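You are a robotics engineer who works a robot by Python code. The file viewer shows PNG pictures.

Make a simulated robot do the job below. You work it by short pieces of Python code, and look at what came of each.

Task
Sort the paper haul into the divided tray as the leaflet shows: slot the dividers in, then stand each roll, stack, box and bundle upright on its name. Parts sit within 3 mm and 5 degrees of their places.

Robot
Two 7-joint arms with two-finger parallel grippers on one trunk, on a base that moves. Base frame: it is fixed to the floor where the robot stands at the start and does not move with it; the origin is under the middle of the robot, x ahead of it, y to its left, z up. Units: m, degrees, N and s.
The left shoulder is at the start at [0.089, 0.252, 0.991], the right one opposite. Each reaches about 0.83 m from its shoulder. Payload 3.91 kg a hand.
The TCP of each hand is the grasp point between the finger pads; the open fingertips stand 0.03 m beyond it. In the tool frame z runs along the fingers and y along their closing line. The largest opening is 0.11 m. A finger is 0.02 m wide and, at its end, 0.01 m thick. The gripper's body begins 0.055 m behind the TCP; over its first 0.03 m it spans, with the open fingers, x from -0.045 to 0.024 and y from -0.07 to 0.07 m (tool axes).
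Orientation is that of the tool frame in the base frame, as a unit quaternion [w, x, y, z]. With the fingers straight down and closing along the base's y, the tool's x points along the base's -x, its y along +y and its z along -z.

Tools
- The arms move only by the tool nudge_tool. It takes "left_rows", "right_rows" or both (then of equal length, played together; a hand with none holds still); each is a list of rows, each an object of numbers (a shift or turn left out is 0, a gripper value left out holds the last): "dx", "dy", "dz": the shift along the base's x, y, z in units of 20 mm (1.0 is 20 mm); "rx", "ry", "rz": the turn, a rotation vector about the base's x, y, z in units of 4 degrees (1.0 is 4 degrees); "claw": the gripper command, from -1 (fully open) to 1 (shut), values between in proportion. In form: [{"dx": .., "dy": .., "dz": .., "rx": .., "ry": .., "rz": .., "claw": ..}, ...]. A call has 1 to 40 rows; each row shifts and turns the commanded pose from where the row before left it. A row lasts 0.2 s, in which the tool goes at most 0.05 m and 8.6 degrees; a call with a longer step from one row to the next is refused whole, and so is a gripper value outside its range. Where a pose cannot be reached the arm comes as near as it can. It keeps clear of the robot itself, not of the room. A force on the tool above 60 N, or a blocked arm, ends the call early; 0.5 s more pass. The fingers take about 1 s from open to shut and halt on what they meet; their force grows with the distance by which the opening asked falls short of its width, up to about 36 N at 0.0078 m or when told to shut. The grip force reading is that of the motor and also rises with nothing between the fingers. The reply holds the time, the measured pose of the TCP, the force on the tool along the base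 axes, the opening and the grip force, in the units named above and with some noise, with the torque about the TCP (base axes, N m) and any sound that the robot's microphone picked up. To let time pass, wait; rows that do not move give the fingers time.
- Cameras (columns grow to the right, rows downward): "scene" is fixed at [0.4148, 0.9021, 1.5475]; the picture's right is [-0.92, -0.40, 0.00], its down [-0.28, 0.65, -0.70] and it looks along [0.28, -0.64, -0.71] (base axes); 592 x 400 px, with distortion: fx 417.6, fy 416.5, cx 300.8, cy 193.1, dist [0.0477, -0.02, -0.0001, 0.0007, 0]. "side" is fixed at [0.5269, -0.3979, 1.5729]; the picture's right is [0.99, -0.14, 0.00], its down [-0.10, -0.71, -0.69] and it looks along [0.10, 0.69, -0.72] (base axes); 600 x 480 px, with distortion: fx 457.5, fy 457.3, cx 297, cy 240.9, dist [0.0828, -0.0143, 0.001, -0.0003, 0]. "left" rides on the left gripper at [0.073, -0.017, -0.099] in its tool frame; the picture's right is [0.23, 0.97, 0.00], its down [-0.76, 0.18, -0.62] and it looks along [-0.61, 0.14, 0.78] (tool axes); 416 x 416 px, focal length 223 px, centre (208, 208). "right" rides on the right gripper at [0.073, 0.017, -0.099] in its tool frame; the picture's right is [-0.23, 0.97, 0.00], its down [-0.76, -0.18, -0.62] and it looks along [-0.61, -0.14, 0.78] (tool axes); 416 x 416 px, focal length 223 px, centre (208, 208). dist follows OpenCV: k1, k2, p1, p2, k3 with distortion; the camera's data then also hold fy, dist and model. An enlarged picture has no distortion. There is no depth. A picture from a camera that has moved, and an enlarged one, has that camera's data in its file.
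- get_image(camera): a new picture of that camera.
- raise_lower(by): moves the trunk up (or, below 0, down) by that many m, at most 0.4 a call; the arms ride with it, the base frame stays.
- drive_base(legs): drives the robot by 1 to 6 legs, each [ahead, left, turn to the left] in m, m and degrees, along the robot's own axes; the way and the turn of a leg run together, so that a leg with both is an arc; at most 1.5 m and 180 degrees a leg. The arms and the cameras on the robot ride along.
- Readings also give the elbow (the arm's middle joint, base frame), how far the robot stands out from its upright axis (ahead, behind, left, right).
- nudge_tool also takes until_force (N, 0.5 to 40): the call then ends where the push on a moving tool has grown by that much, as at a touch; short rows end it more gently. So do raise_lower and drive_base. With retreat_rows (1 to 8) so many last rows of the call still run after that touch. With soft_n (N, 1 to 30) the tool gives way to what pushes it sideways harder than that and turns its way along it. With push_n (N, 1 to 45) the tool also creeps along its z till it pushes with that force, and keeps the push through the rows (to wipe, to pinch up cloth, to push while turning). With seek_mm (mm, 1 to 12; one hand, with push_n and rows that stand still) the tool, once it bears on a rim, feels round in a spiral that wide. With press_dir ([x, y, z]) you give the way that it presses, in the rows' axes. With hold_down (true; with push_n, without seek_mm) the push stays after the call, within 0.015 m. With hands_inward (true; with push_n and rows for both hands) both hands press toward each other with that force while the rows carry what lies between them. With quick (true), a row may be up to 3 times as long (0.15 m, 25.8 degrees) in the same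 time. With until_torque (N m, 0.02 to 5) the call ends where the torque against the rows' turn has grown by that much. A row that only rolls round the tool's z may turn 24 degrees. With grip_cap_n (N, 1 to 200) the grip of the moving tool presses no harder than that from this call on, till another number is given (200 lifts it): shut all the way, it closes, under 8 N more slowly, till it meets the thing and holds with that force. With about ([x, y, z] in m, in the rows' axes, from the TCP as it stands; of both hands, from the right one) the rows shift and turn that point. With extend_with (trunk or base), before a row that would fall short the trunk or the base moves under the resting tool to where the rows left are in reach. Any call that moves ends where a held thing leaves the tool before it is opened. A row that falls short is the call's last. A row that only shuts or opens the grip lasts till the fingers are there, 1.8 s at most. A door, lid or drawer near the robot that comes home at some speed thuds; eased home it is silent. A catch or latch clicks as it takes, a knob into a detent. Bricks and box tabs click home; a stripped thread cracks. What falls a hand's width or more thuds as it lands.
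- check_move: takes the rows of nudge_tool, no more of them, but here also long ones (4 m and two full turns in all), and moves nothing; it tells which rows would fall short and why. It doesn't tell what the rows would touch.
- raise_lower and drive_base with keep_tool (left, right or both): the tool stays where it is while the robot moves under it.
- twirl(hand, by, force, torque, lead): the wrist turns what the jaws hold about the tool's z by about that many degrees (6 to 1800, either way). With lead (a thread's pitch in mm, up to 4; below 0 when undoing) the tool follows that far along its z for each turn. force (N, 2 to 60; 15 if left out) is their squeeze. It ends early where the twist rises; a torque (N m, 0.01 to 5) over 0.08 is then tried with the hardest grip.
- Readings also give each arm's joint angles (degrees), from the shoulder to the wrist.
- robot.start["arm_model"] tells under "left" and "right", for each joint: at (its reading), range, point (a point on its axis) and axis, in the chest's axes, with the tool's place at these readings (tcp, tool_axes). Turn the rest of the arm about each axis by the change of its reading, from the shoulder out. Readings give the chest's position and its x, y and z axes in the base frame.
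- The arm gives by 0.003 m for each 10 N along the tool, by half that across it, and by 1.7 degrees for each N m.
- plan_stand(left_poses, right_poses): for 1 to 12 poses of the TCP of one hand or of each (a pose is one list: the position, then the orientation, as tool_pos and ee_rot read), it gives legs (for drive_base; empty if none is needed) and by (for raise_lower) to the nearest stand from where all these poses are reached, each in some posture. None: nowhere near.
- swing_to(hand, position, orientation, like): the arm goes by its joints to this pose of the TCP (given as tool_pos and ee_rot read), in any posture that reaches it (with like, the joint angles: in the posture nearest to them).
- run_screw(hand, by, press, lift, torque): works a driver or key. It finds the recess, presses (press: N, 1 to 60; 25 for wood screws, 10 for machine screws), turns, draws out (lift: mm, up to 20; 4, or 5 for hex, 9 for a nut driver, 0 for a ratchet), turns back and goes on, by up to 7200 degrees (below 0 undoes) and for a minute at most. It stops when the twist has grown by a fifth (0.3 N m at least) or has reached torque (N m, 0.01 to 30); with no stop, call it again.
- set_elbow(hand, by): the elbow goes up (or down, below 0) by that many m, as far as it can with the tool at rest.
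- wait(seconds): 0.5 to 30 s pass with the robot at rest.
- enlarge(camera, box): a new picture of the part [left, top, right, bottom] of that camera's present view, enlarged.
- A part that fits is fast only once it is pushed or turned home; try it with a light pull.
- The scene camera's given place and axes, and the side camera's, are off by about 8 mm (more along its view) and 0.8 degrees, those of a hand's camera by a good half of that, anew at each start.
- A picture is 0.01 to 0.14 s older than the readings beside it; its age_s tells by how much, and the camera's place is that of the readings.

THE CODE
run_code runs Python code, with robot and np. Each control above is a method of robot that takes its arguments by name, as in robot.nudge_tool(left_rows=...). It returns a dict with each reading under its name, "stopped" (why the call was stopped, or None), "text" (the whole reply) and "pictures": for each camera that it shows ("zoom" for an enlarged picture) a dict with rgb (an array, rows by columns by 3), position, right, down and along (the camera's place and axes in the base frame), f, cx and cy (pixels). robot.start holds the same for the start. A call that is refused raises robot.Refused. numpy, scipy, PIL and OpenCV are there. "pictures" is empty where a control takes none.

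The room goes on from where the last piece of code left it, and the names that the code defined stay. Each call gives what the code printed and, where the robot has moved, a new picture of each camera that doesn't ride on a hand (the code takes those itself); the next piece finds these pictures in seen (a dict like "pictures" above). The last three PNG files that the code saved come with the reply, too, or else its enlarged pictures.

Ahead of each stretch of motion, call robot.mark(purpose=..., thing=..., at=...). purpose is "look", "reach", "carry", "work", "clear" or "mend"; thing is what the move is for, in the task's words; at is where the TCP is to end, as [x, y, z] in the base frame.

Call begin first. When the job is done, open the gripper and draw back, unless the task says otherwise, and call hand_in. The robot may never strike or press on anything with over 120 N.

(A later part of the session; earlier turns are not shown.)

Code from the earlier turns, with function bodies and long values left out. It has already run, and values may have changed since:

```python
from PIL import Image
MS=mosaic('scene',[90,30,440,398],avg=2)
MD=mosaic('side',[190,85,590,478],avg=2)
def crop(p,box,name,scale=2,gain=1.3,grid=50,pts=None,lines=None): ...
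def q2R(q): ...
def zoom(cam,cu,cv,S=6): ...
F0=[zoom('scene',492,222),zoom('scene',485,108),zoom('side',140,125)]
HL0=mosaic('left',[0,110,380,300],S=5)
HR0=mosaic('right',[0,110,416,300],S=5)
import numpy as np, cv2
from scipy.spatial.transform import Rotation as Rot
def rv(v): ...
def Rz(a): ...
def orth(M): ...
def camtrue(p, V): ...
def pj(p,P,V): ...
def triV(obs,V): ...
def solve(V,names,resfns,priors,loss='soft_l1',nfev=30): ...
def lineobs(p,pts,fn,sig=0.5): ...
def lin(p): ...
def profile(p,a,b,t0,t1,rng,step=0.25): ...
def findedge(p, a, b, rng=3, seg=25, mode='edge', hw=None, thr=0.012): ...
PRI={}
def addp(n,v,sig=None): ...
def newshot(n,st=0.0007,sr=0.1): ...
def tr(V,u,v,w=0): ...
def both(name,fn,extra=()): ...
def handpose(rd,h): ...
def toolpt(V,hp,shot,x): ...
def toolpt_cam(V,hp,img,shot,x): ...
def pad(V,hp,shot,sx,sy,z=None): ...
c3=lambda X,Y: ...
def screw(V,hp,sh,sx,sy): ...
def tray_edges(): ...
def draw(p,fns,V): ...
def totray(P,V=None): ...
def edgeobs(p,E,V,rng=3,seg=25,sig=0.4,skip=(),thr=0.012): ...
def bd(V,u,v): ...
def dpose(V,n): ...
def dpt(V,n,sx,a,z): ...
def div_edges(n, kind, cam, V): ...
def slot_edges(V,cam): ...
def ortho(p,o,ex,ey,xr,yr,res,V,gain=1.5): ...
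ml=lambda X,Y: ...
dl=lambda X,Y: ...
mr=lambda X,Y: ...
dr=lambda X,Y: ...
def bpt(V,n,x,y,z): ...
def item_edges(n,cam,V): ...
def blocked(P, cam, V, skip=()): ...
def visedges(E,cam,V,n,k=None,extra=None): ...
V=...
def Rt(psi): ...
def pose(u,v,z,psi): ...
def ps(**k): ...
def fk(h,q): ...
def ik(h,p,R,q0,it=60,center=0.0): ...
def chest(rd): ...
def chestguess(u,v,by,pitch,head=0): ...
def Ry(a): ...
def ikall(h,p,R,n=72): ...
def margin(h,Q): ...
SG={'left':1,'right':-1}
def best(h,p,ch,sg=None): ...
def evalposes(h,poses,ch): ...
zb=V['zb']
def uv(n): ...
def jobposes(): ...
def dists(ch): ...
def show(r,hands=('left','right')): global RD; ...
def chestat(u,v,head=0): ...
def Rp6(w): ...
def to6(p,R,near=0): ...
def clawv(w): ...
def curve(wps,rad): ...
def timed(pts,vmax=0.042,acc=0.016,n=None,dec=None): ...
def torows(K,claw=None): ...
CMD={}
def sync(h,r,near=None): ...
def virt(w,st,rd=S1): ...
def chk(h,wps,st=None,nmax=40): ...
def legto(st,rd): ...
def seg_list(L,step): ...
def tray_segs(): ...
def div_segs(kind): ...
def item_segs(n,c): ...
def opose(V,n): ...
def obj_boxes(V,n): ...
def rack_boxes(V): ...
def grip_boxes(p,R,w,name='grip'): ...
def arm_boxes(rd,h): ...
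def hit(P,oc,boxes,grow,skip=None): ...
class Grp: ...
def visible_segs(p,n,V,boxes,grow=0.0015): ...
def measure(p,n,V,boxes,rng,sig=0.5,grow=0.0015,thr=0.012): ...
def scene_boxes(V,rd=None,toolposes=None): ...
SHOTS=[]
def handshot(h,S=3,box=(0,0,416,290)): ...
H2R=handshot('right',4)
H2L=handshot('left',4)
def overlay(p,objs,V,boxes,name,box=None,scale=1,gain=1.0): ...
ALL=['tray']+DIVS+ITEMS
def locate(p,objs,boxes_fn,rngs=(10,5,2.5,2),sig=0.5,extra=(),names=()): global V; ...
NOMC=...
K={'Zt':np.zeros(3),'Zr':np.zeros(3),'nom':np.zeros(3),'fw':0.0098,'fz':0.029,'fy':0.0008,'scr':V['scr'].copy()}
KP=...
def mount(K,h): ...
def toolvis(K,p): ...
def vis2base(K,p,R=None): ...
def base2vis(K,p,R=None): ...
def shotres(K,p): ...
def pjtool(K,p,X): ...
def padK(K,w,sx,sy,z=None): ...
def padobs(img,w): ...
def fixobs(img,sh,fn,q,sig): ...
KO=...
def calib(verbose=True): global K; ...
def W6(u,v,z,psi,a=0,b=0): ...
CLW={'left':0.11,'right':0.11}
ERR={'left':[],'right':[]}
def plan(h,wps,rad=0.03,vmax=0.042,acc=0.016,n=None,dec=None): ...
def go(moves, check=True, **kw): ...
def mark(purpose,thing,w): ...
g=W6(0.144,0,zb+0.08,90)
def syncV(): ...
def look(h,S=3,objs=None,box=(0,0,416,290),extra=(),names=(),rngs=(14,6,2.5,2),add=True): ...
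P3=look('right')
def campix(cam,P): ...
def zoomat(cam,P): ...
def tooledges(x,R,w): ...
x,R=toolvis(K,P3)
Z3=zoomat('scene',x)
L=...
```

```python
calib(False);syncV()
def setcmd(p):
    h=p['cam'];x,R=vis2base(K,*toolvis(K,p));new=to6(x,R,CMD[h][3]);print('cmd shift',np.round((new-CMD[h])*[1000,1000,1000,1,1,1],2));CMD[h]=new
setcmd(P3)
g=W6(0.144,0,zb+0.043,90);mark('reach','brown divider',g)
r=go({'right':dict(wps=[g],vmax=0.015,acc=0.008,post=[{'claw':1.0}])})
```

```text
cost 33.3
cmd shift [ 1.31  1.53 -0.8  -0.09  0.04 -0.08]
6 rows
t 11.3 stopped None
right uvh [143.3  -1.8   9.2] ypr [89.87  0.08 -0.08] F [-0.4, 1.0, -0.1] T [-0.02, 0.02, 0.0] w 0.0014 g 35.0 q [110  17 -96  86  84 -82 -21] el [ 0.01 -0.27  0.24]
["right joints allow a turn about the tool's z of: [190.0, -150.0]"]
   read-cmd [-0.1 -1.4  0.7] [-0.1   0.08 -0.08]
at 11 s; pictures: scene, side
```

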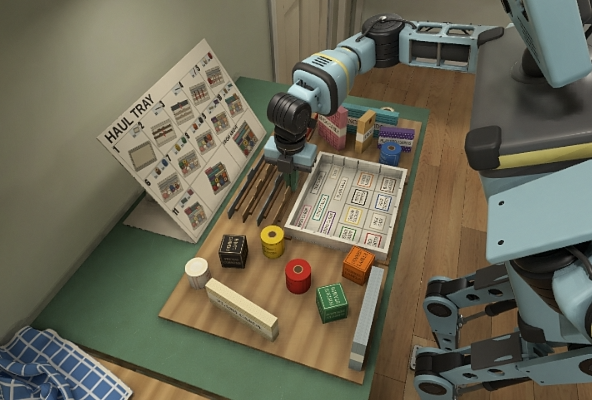

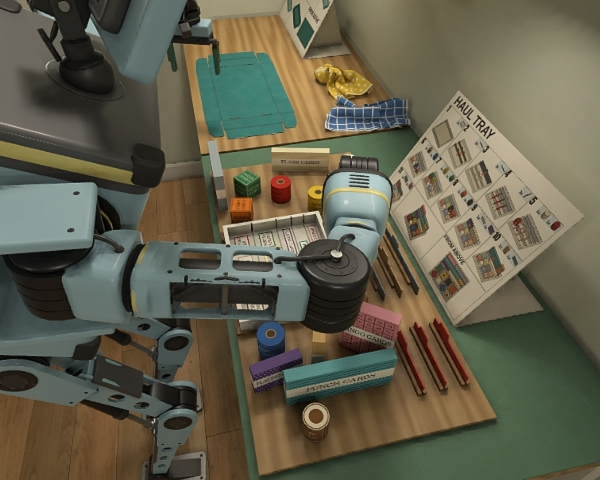

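```python
def zooms(cam,pts):
    out=[]
    for P in pts: out.append(zoomat(cam,P))
    return out
def fitobj(n,imgs,boxfn,rngs=(6,3,2),prior=(0.003,0.003,0.003,1.5,1.5,1.5),verbose=True):
    global V
    PRI[n]=(V[n].copy(),np.array(prior))
    for rng in rngs:
        B=boxfn(V);G=[g for p in imgs for g in[measure(p,n,V,B,rng*(1.0 if p['cam'] in('left','right') else 0.6)+0.6,sig=0.5*max(1,rng/3)*(1.6 if p['cam'] in('left','right') else 1))] if g]
        V,sd,c=solve(V,[n],G,PRI,nfev=15)
    if verbose:
        for g in G: r=g(V)*g.sig;print('  ',g.p['cam'],len(r),'med',np.round(np.median(np.abs(r)),2),'p90',np.round(np.percentile(np.abs(r),90),2),end=';')
        print();print(n,'uvh',np.round(totray(V[n][:3])*1000,2),'ypr',np.round(V[n][3:]-[V['Tyaw'],0,0],2),'sd',np.round(sd[n]*[1000,1000,1000,1,1,1],2))
    return G
def inhand(n,p):
    x,R=toolvis(K,p);o,Ro=dpose(V,n);return (o-x)@R,R.T@Ro
def others(n): return [m for m in ALL if m!=n]
P4=look('right',objs=others('b1'))
o,R=dpose(V,'b1');Z4=zooms('scene',[o+R@[0,0.085,0.014],o+R@[0,-0.0,0.014]])
G=fitobj('b1',[P4]+Z4,P4['bx'])
GRIP=inhand('b1',P4);print(np.round(GRIP[0]*1000,2),GRIP[1])
overlay(P4,ALL,V,P4['bx'](V),'a.png',scale=1.3);overlay(Z4[0],ALL,V,P4['bx'](V),'b.png',scale=2.5,gain=1.5);
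```

```text
h4 n 98 med 0.22 p90 0.74 shift [ 0.02  0.97 -0.24] [ 0.09 -0.09 -0.13] sd [0.05 0.07 0.04]
tool by camera: uvh [143.56  -1.44   9.71] ypr [89.89 -0.04 -0.09]
   right 11 med 0.53 p90 0.8;   scene 21 med 0.07 p90 0.21;   scene 18 med 0.12 p90 0.22;
b1 uvh [143.65   0.09 -33.75] ypr [-0.06  0.01 -0.09] sd [0.21 0.22 0.13 0.06 0.21 0.34]
[-1.47 -0.06 43.47] [[-0.0008 -1.     -0.0013]
 [-1.      0.0008  0.0009]
 [-0.0009  0.0013 -1.    ]]
at 11 s; pictures: a.png, b.png
```

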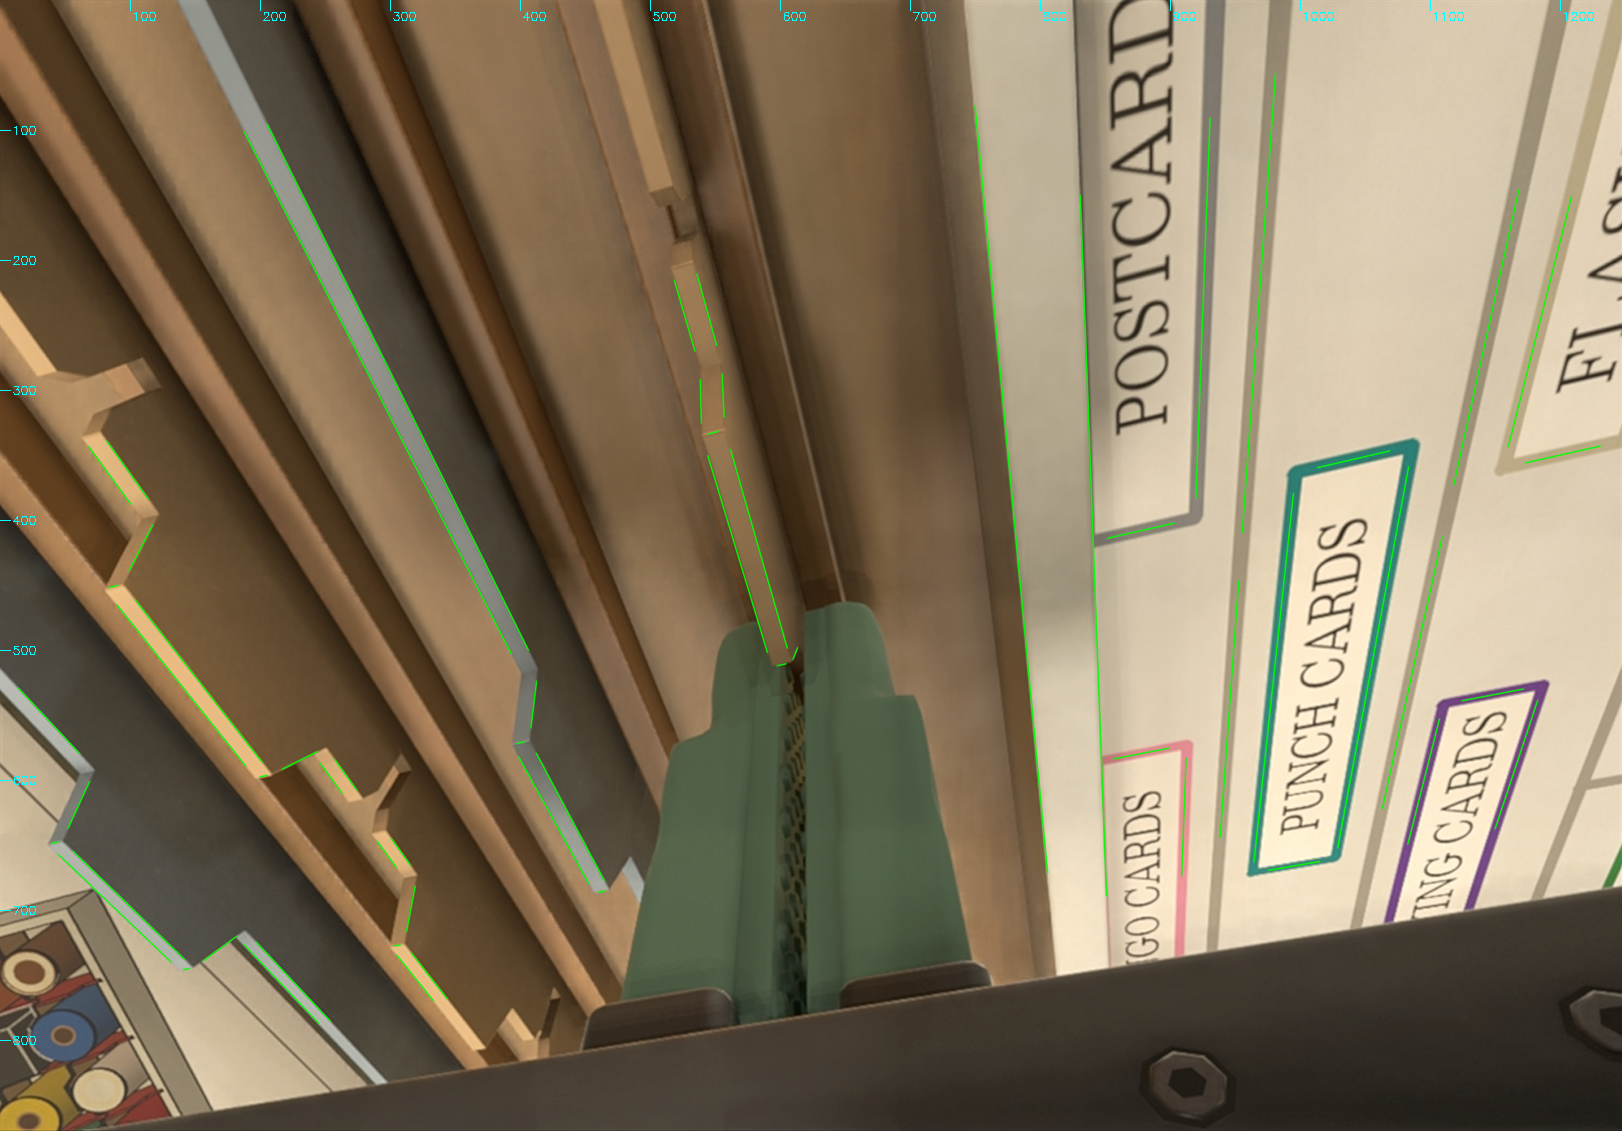

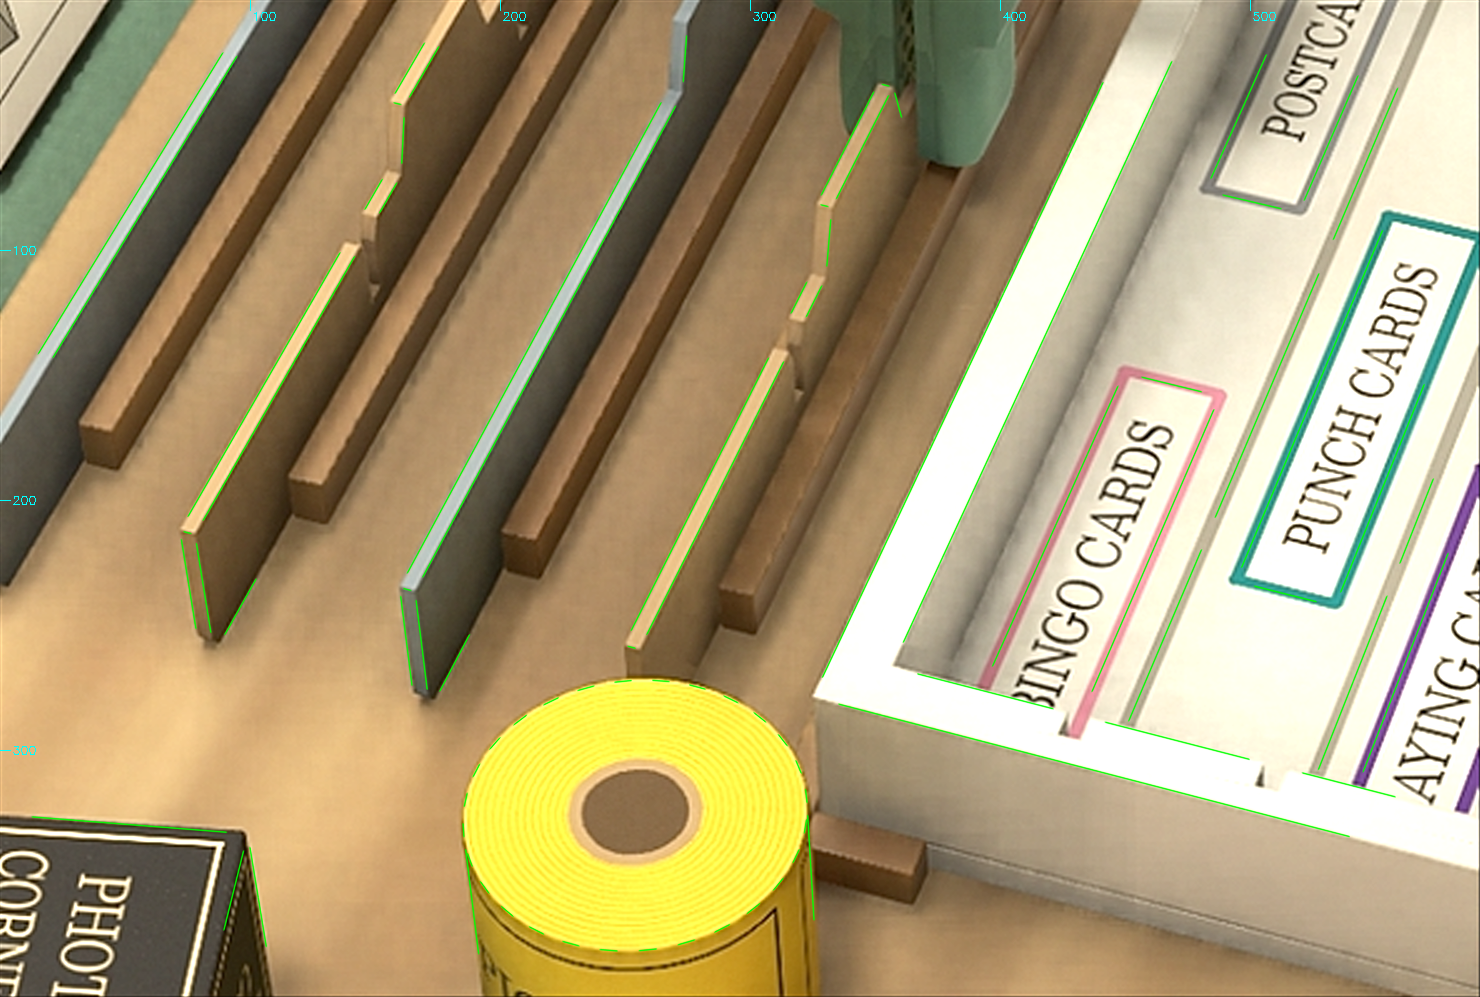

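```python
calib(False);syncV();setcmd(P4)
def toolfor(grip,u,v,hz,yaw=0,near=90):
    # tool pose that puts the held thing's origin at (u,v,hz) in the tray frame
    Ro=Rz(V['Tyaw']+yaw);o=tr(V,u,v,hz);R=Ro@grip[1].T;x=o-R@grip[0]
    return to6(*vis2base(K,x,R),near)
def up(w,dz): w=np.array(w);w[2]+=dz;return w
STILL=[{'dx':0.0}]*2
g=toolfor(GRIP,-0.048,0,0.003);mark('carry','brown divider',up(g,-0.031))
a=CMD['right'].copy();a[2]=g[2]+0.03
r=go({'right':dict(wps=[a,up(g,0.03),g],rad=((0.025,0.04),(0.04,0.02)),vmax=0.035,dec=0.007,post=STILL)})
def held(n,grip,p):
    x,R=toolvis(K,p);o=x+R@grip[0];e=Rot.from_matrix(R@grip[1]).as_euler('ZXY',degrees=True);V[n]=np.r_[o,e]
def held0(n,grip,h):
    x,R=base2vis(K,CMD[h][:3],Rp6(CMD[h]));o=x+R@grip[0];V[n]=np.r_[o,Rot.from_matrix(R@grip[1]).as_euler('ZXY',degrees=True)]
held0('b1',GRIP,'right')
P5=look('right',objs=others('b1'));held('b1',GRIP,P5);print('by grip',np.round(totray(V['b1'][:3])*1000,2),np.round(V['b1'][3:]-[V['Tyaw'],0,0],2))
o,R=dpose(V,'b1');Z5=zooms('scene',[o+R@[0,0.085,0.014],o+R@[0,-0.06,0.014]])+zooms('side',[o+R@[0,-0.085,0.014]])
G=fitobj('b1',[P5]+Z5,P5['bx'],rngs=(3,2))
overlay(P5,ALL,V,P5['bx'](V),'a.png',scale=1.3);overlay(Z5[0],ALL,V,P5['bx'](V),'b.png',scale=2.5,gain=1.2);
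```

```text
cost 36.2
cmd shift [-0.24 -1.57  0.84 -0.09 -0.01 -0.07]
13 rows
t 14.0 stopped None
right uvh [-48.6  -2.3  45.4] ypr [89.87  0.08 -0.08] F [-0.4, -1.1, -0.4] T [-0.03, -0.02, -0.02] w 0.0014 g 35.8 q [112  23 -96 127  82 -86  15] el [ 0.   -0.31  0.26]
["right joints allow a turn about the tool's z of: [160.0, -180.0]"]
   read-cmd [-0.1 -0.4 -0.7] [-0.05  0.02 -0.02]
h5 n 128 med 0.2 p90 0.43 shift [ 0.15 -0.96  0.85] [ 0.04 -0.05 -0.08] sd [0.11 0.1  0.06]
tool by camera: uvh [-48.2   -1.6   45.71] ypr [89.93  0.1  -0.08]
by grip [-48.22  -0.08   2.24] [-0.03  0.    0.05]
   right 16 med 0.14 p90 0.31;   scene 36 med 0.07 p90 0.41;   scene 12 med 0.11 p90 1.39;
b1 uvh [-48.07   0.07   1.83] ypr [-0.1  -0.04 -0.07] sd [0.04 0.21 0.14 0.03 0.2  0.08]
at 14 s; pictures: scene, side, a.png, b.png
```

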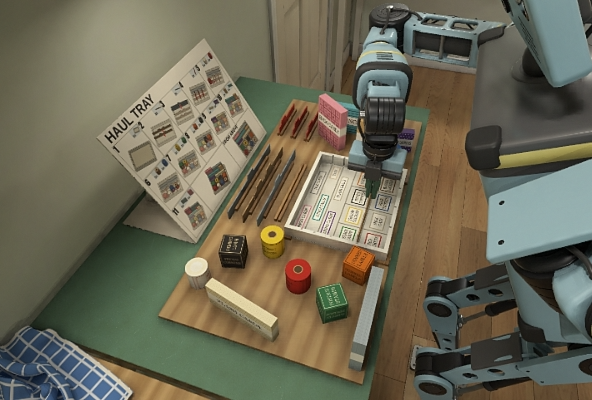

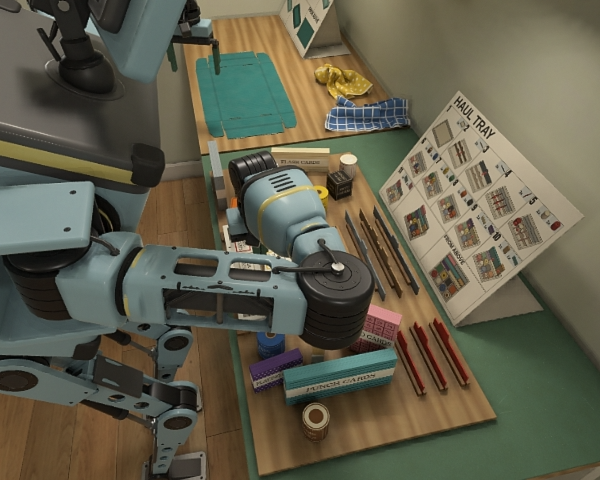

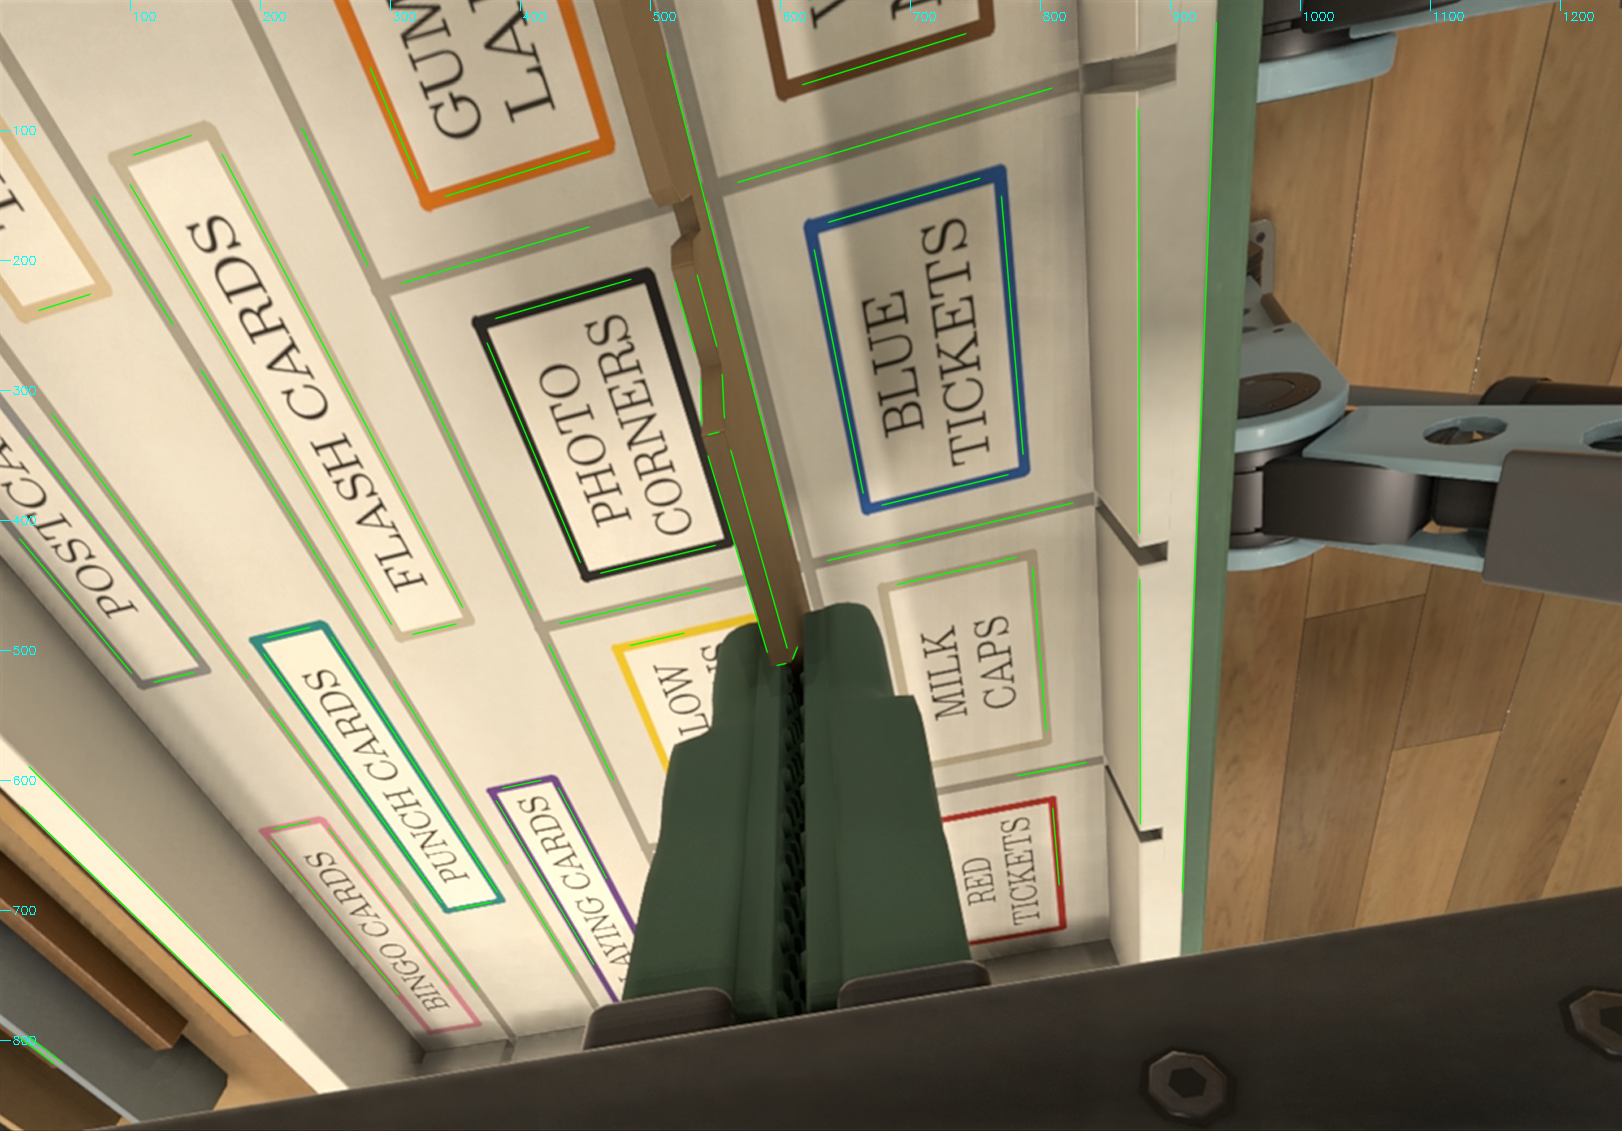

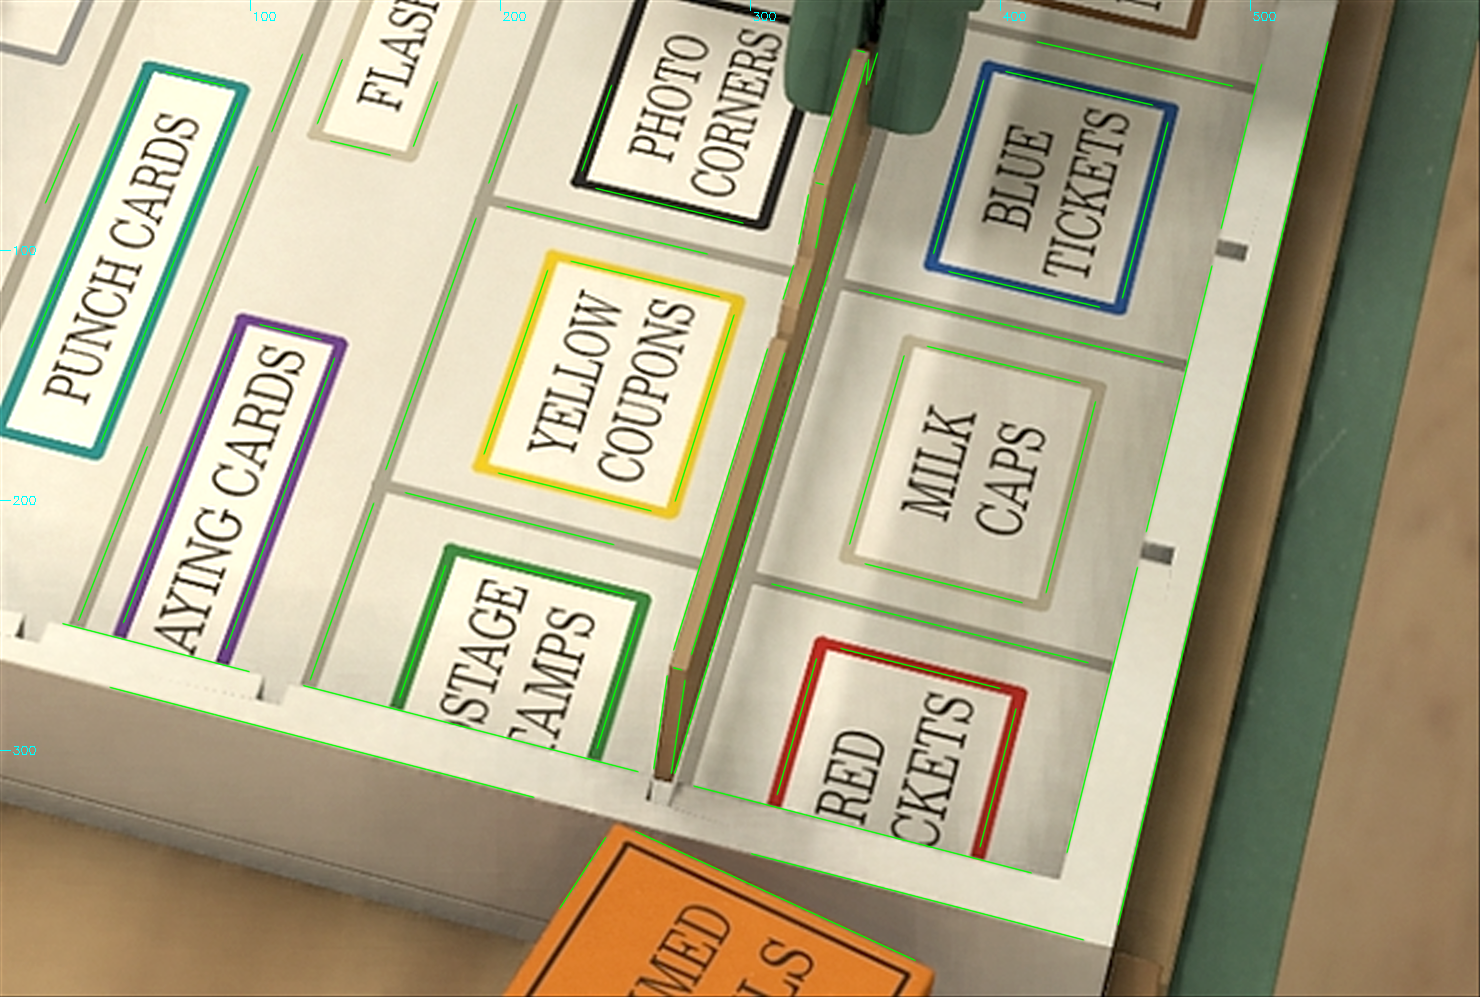

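```python
def shifted(w,du=0,dv=0,dz=0,dyaw=0):
    w=np.array(w,float);w[:3]+=Rz(V['Tyaw'])@np.array([du,dv,dz]);w[3]+=dyaw;return w
a=shifted(CMD['right'],0.00012,0,-0.001,0.06);g=up(a,-0.0295);mark('carry','brown divider',g)
r=go({'right':dict(wps=[a,g],rad=0.0005,vmax=0.005,acc=0.002,dec=0.003,post=STILL)},until_force=6)
```

```text
11 rows
t 16.4 stopped None
right uvh [-49.1  -0.9  14.8] ypr [89.87  0.08 -0.08] F [0.6, 0.1, -0.4] T [0.01, -0.02, 0.01] w 0.0014 g 36.2 q [109  22 -99 126  77 -85  14] el [-0.   -0.3   0.24]
["right joints allow a turn about the tool's z of: [170.0, -190.0]"]
   read-cmd [-0.8  0.9 -0.8] [-0.11  0.02 -0.02]
at 16 s; pictures: scene, side
```

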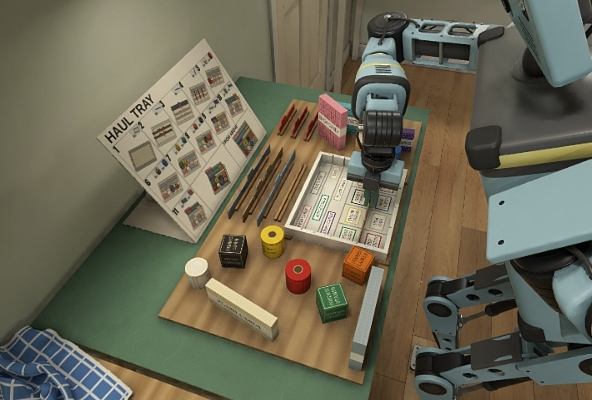

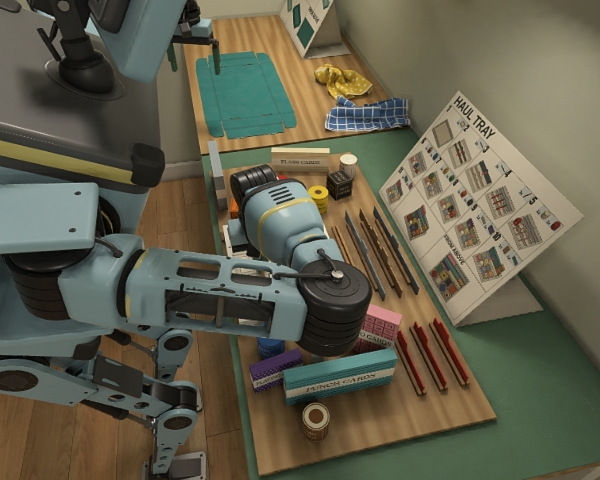

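```python
def checkheld(n,grip,h='right',rngs=(3,2),S=3,save_=True,ends=(0.085,-0.06)):
    held0(n,grip,h)
    p=look(h,S=S,objs=others(n));held(n,grip,p);print('by grip',np.round(totray(V[n][:3])*1000,2),np.round(V[n][3:]-[V['Tyaw'],0,0],2))
    o,R=dpose(V,n);Z=zooms('scene',[o+R@[0,e,0.014] for e in ends])
    G=fitobj(n,[p]+Z,p['bx'],rngs=rngs)
    if save_:
        B=p['bx'](V);a=overlay(p,ALL,V,B,None,scale=0.8);b=overlay(Z[0],ALL,V,B,None,scale=1.7,gain=1.2)
        Image.fromarray(np.hstack([a[:678],b[:678]])[:,:2000]).save('a.png')
    return p
P6=checkheld('b1',GRIP)
```

```text
h6 n 95 med 0.19 p90 0.45 shift [-0.18 -0.63  0.59] [0.01 0.   0.12] sd [0.1  0.1  0.06]
tool by camera: uvh [-48.52  -0.97  15.92] ypr [90.01  0.08 -0.05]
by grip [-48.53   0.53 -27.55] [ 0.06 -0.03  0.03]
   right 16 med 0.46 p90 1.41;   scene 26 med 0.25 p90 0.86;   scene 11 med 0.33 p90 0.65;
b1 uvh [-48.09   0.66 -28.13] ypr [-0.08 -0.13 -0.48] sd [0.06 0.48 0.17 0.06 0.5  0.1 ]
at 16 s; pictures: a.png
```

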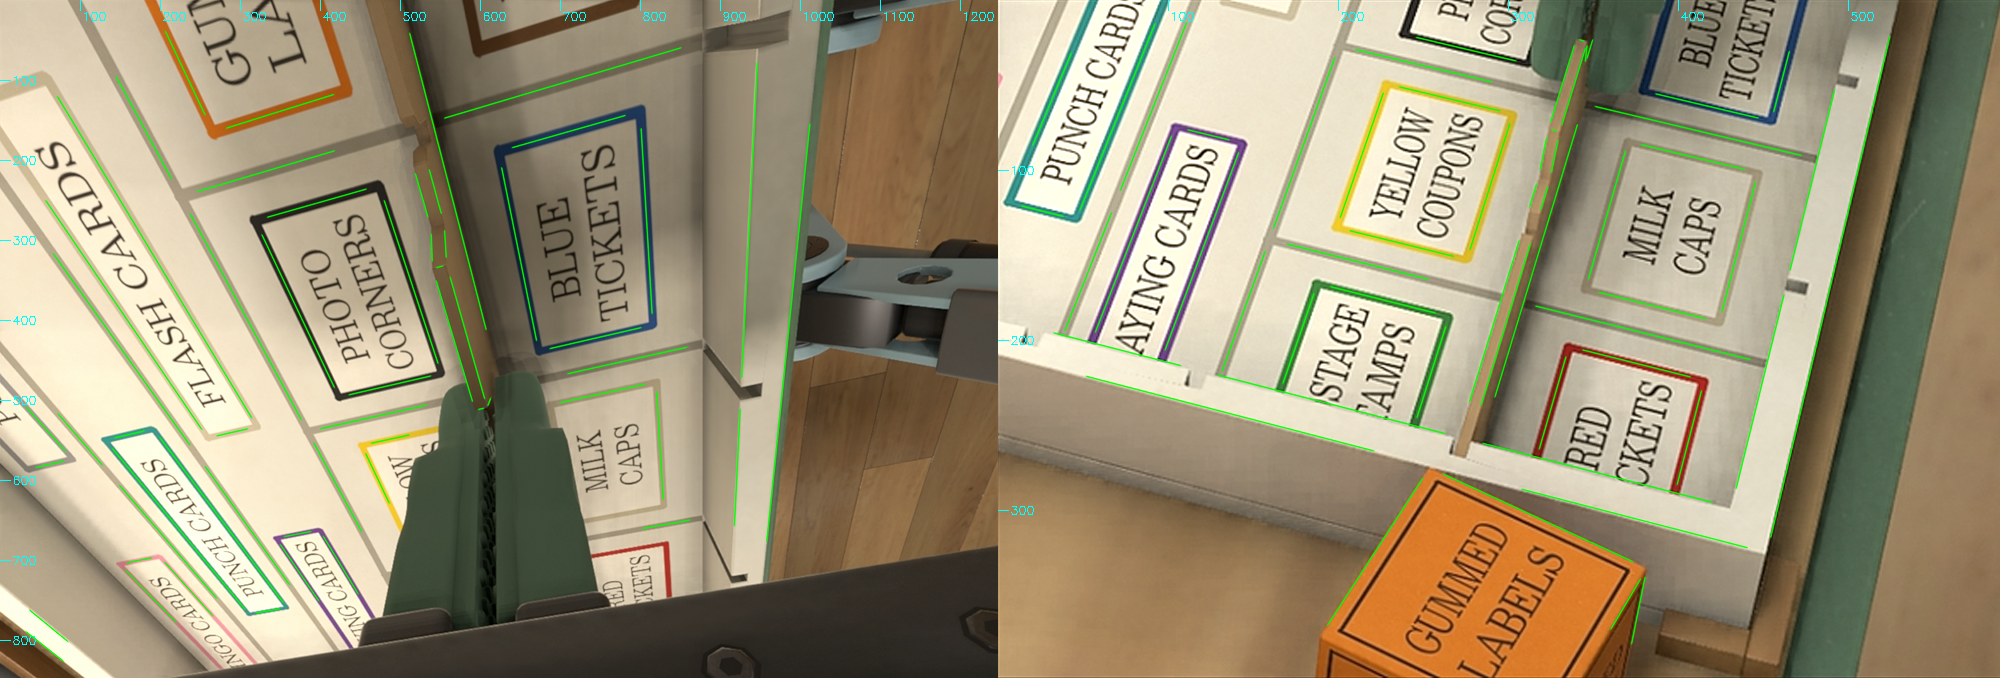

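```python
def blendcmd(p,k=0.35):
    h=p['cam'];x,R=vis2base(K,*toolvis(K,p));new=to6(x,R,CMD[h][3]);d=new-CMD[h];print('cam-cmd',np.round(d*[1000,1000,1000,1,1,1],2));CMD[h]=CMD[h]+k*d
calib(False);syncV();blendcmd(P6,0.45)
def release(h,w,thing,dz=0.04):
    mark('clear',thing,CMD[h])
    r=robot.nudge_tool(**{h+'_rows':[{'claw':clawv(w)}]});CLW[h]=w;show(r,[h]);return r
def settle(n,u,v,hz,yaw=0): V[n]=np.r_[tr(V,u,v,hz),V['Tyaw']+yaw,0,0]
release('right',0.016,'brown divider');settle('b1',-0.0482,0.0004,-0.028)
g=W6(0.216,0,zb+0.043,90);mark('reach','brown divider',g)
a=CMD['right'].copy();a[2]=g[2]+0.062
r=go({'right':dict(wps=[a,up(g,0.062),g],rad=((0.02,0.04),(0.04,0.02)),vmax=0.04,dec=0.006,post=STILL[:1]+[{'claw':1.0}])})
P7=look('right',objs=others('b2'));blendcmd(P7)
def gripfit(n,p,ends=(0.085,0)):
    o,R=dpose(V,n);Z=zooms('scene',[o+R@[0,e,0.014] for e in ends]);fitobj(n,[p]+Z,p['bx'],rngs=(5,3,2),prior=(0.002,0.002,0.0005,1,0.2,1))
    g=inhand(n,p);print('grip',np.round(g[0]*1000,2),np.round(g[1],4).tolist());return g
GRIP=gripfit('b2',P7)
```

```text
cost 42.6
cam-cmd [-0.65  0.67 -0.18 -0.01  0.03  0.02]
t 17.0 stopped None
right uvh [-49.2  -0.9  14.8] ypr [90.35  0.08  0.08] F [0.1, -0.7, -0.1] T [-0.01, -0.02, -0.01] w 0.016 g 0.0 q [109  22 -99 126  77 -85  14] el [-0.   -0.3   0.24]
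["right joints allow a turn about the tool's z of: [170.0, -190.0]"]
16 rows
t 20.7 stopped None
right uvh [215.6  -0.5   7.9] ypr [90.35 -0.14  0.49] F [0.4, -1.5, -0.5] T [0.0, 0.0, -0.01] w 0.0015 g 36.0 q [109   9 -93  63  85 -83 -36] el [ 0.01 -0.23  0.24]
["right joints allow a turn about the tool's z of: [210.0, -130.0]"]
   read-cmd [ 0.  -0.  -0.6] [ 0.4  -0.14  0.49]
h7 n 37 med 0.11 p90 0.46 shift [ 0.59 -0.49  0.61] [-0.    0.06  0.12] sd [0.13 0.16 0.08]
tool by camera: uvh [215.5   -0.14   7.98] ypr [90.41 -0.1   0.44]
cam-cmd [-0.48 -0.19 -0.91  0.41 -0.1   0.44]
   right 11 med 0.31 p90 0.4;   scene 26 med 0.06 p90 0.12;   scene 18 med 0.07 p90 0.33;
b2 uvh [215.64  -0.03 -33.68] ypr [ 0.07 -0.12 -0.18] sd [0.14 0.15 0.11 0.05 0.13 0.24]
grip [-0.43 -0.07 41.66] [[0.0059, -1.0, 0.0056], [-1.0, -0.0059, 0.0014], [-0.0013, -0.0056, -1.0]]
at 21 s; pictures: scene, side, 329_zoom.png, 330_zoom.png, 331_zoom.png
```

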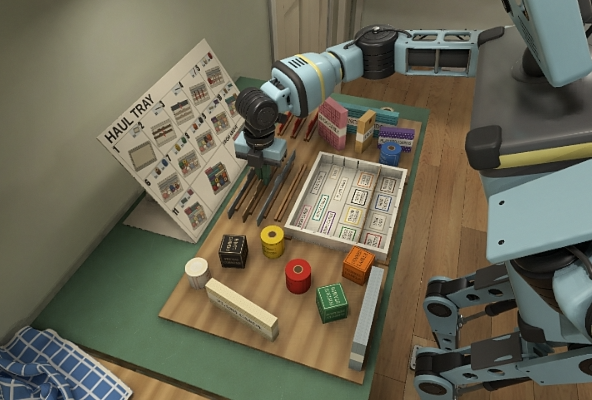

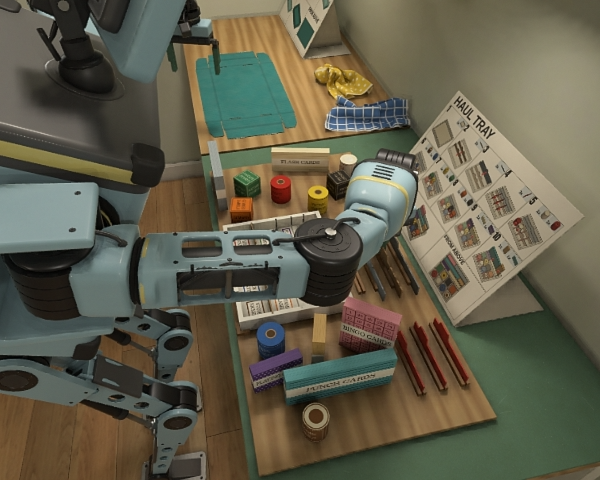

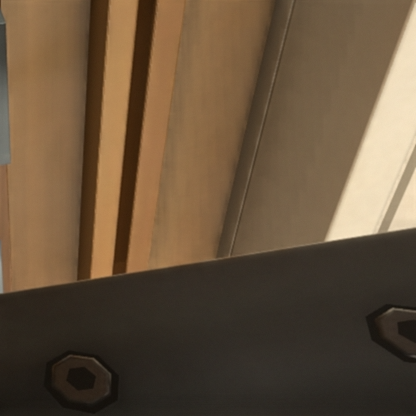

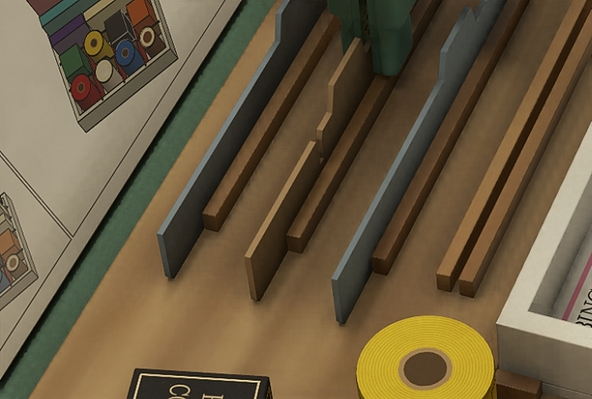

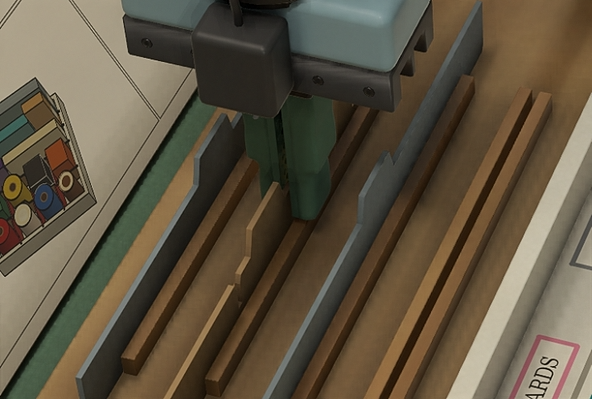

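```python
def squared(g):
    # a plate lies flat on the pads: keep only its turn in that plane
    R=g[1].copy();x=np.array([0,np.sign(R[1,0]),0.]);y=R[:,1]-x*(R[:,1]@x);y/=np.linalg.norm(y)
    return np.array([g[0][0],-0.00005,g[0][2]]),np.stack([x,y,np.cross(x,y)],1)
def ends(n,u0):
    o,R=dpose(V,n);print('ends du',[round(float(totray(o+R@[0,e,0])[0]-u0)*1000,2) for e in(-0.127,0.127)],'h',[round(float(totray(o+R@[0,e,0])[2])*1000,2) for e in(-0.127,0.127)])
GRIP=squared(GRIP)
g=toolfor(GRIP,0.009,0,0.003);mark('carry','brown divider',up(g,-0.031))
a=CMD['right'].copy();a[2]=g[2]+0.03
r=go({'right':dict(wps=[a,up(g,0.03),g],rad=((0.025,0.04),(0.04,0.02)),vmax=0.035,dec=0.007,post=STILL)})
P8=checkheld('b2',GRIP,rngs=(5,3,2));ends('b2',0.009)
```

```text
14 rows
t 23.6 stopped None
right uvh [ 8.4  0.3 44.7] ypr [89.87  0.1   0.56] F [0.2, 0.0, 0.7] T [-0.01, -0.01, -0.01] w 0.0015 g 36.1 q [112  22 -95 116  83 -86   4] el [ 0.   -0.31  0.26]
["right joints allow a turn about the tool's z of: [170.0, -170.0]"]
   read-cmd [-0.2  0.8  0.4] [-0.09  0.11  0.24]
h8 n 159 med 0.24 p90 0.74 shift [0.88 0.69 0.52] [-0.07  0.05  0.1 ] sd [0.06 0.08 0.04]
tool by camera: uvh [ 8.71  0.2  44.66] ypr [89.97  0.09  0.59]
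by grip [8.7  0.21 2.99] [-0.03 -0.27  0.09]
   right 16 med 0.21 p90 0.46;   scene 35 med 0.09 p90 0.28;   scene 13 med 0.17 p90 0.56;
b2 uvh [8.88 0.32 2.8 ] ypr [-0.2  -0.27  0.  ] sd [0.04 0.21 0.14 0.04 0.2  0.08]
ends du [-0.56, 0.32] h [3.39, 2.21]
at 24 s; pictures: scene, side, a.png
```

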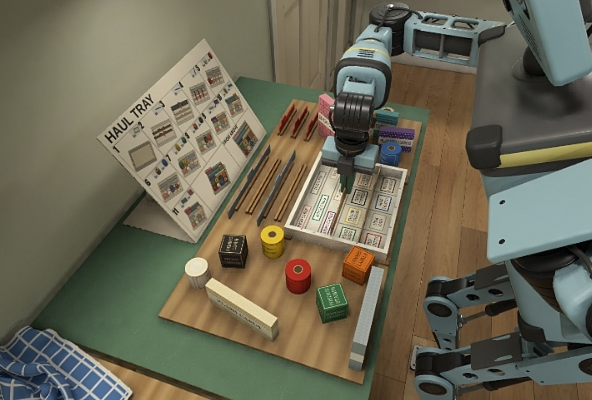

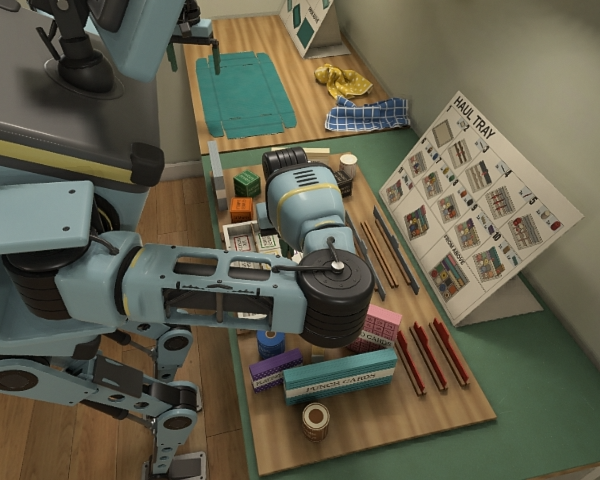

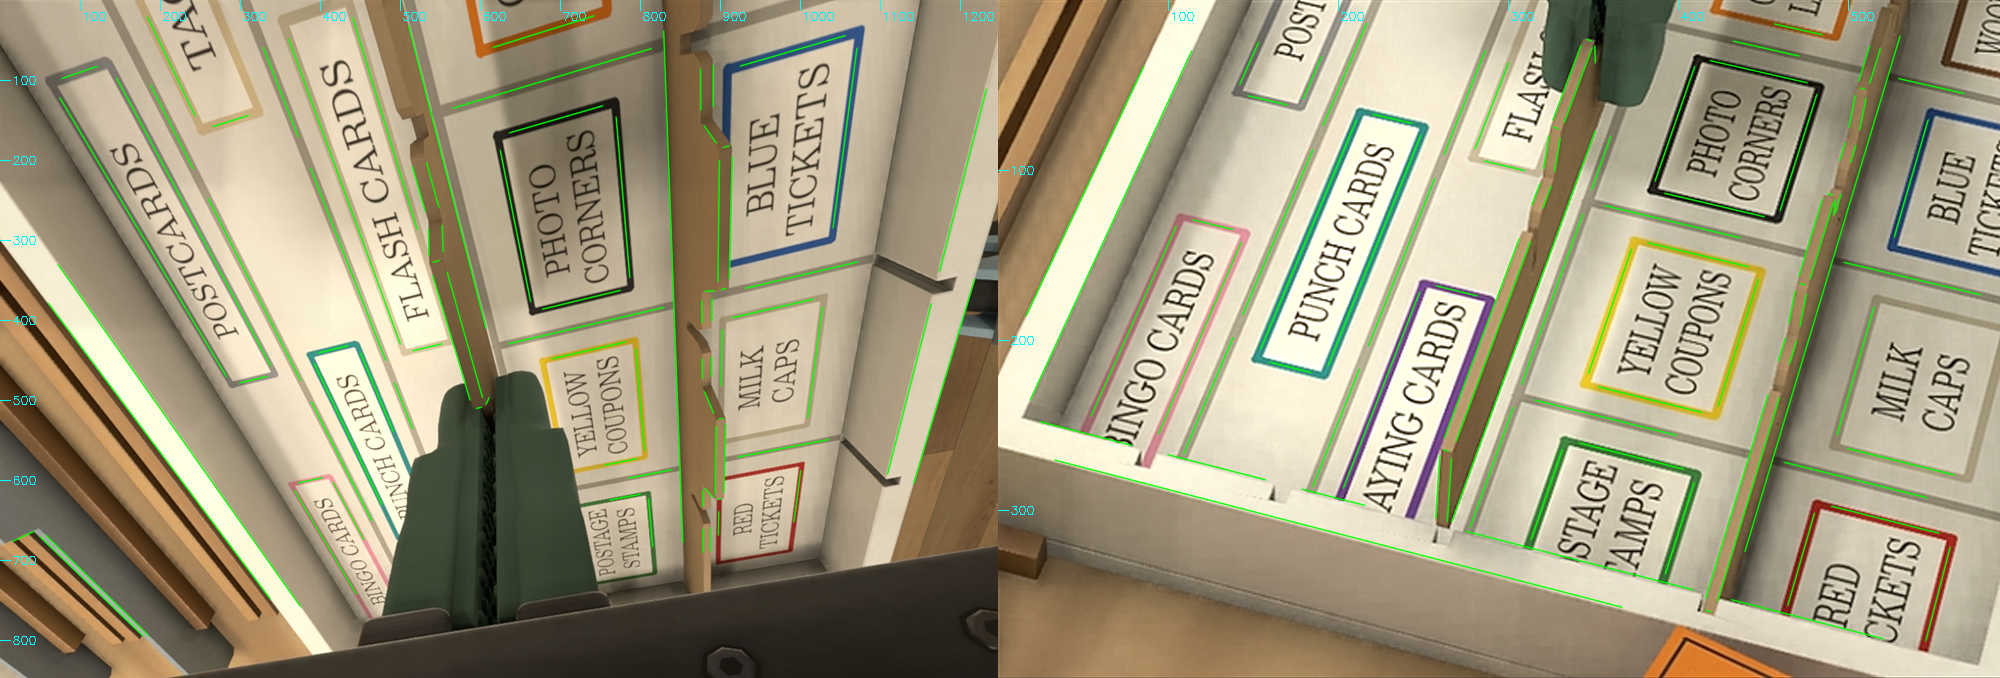

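```python
def correction(n,u,v,hz,yaw=0,h='right',k=1.0):
    # move the command as the held thing has to move
    o,R=dpose(V,n);Ro=Rz(V['Tyaw']+yaw);dR=Ro@R.T;x,Rc=CMD[h][:3],Rp6(CMD[h])
    return to6(tr(V,u,v,hz)+dR@(x-o),dR@Rc,CMD[h][3])
GRIP=inhand('b2',P8)
g=correction('b2',0.009,0,0.0015);print(g-CMD['right'])
r=go({'right':dict(wps=[g],n=1,post=STILL[:1])})
P9=checkheld('b2',GRIP,rngs=(3,2));ends('b2',0.009)
```

```text
[ 0.0002 -0.0005 -0.0013  0.1984 -0.0027 -0.2662]
2 rows
t 24.1 stopped None
right uvh [ 8.6 -1.1 43.8] ypr [90.44  0.16 -0.01] F [-0.6, 0.0, 0.6] T [0.01, -0.01, -0.02] w 0.0015 g 36.0 q [112  23 -95 116  83 -86   3] el [-0.   -0.31  0.26]
["right joints allow a turn about the tool's z of: [170.0, -170.0]"]
   read-cmd [ 0.  -0.1  0.8] [ 0.28  0.17 -0.07]
h9 n 156 med 0.22 p90 0.72 shift [0.49 0.85 0.68] [-0.1   0.01  0.03] sd [0.06 0.08 0.04]
tool by camera: uvh [ 9.25 -0.98 43.48] ypr [90.46  0.24  0.11]
by grip [ 9.29 -0.51  1.62] [0.29 0.21 0.16]
   right 16 med 0.2 p90 0.31;   scene 32 med 0.09 p90 0.26;   scene 13 med 0.12 p90 0.31;
b2 uvh [ 9.21 -0.69  1.4 ] ypr [ 0.34 -0.06  0.17] sd [0.04 0.2  0.14 0.03 0.19 0.08]
ends du [0.97, -0.55] h [1.54, 1.27]
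at 24 s; pictures: scene, side, a.png
```

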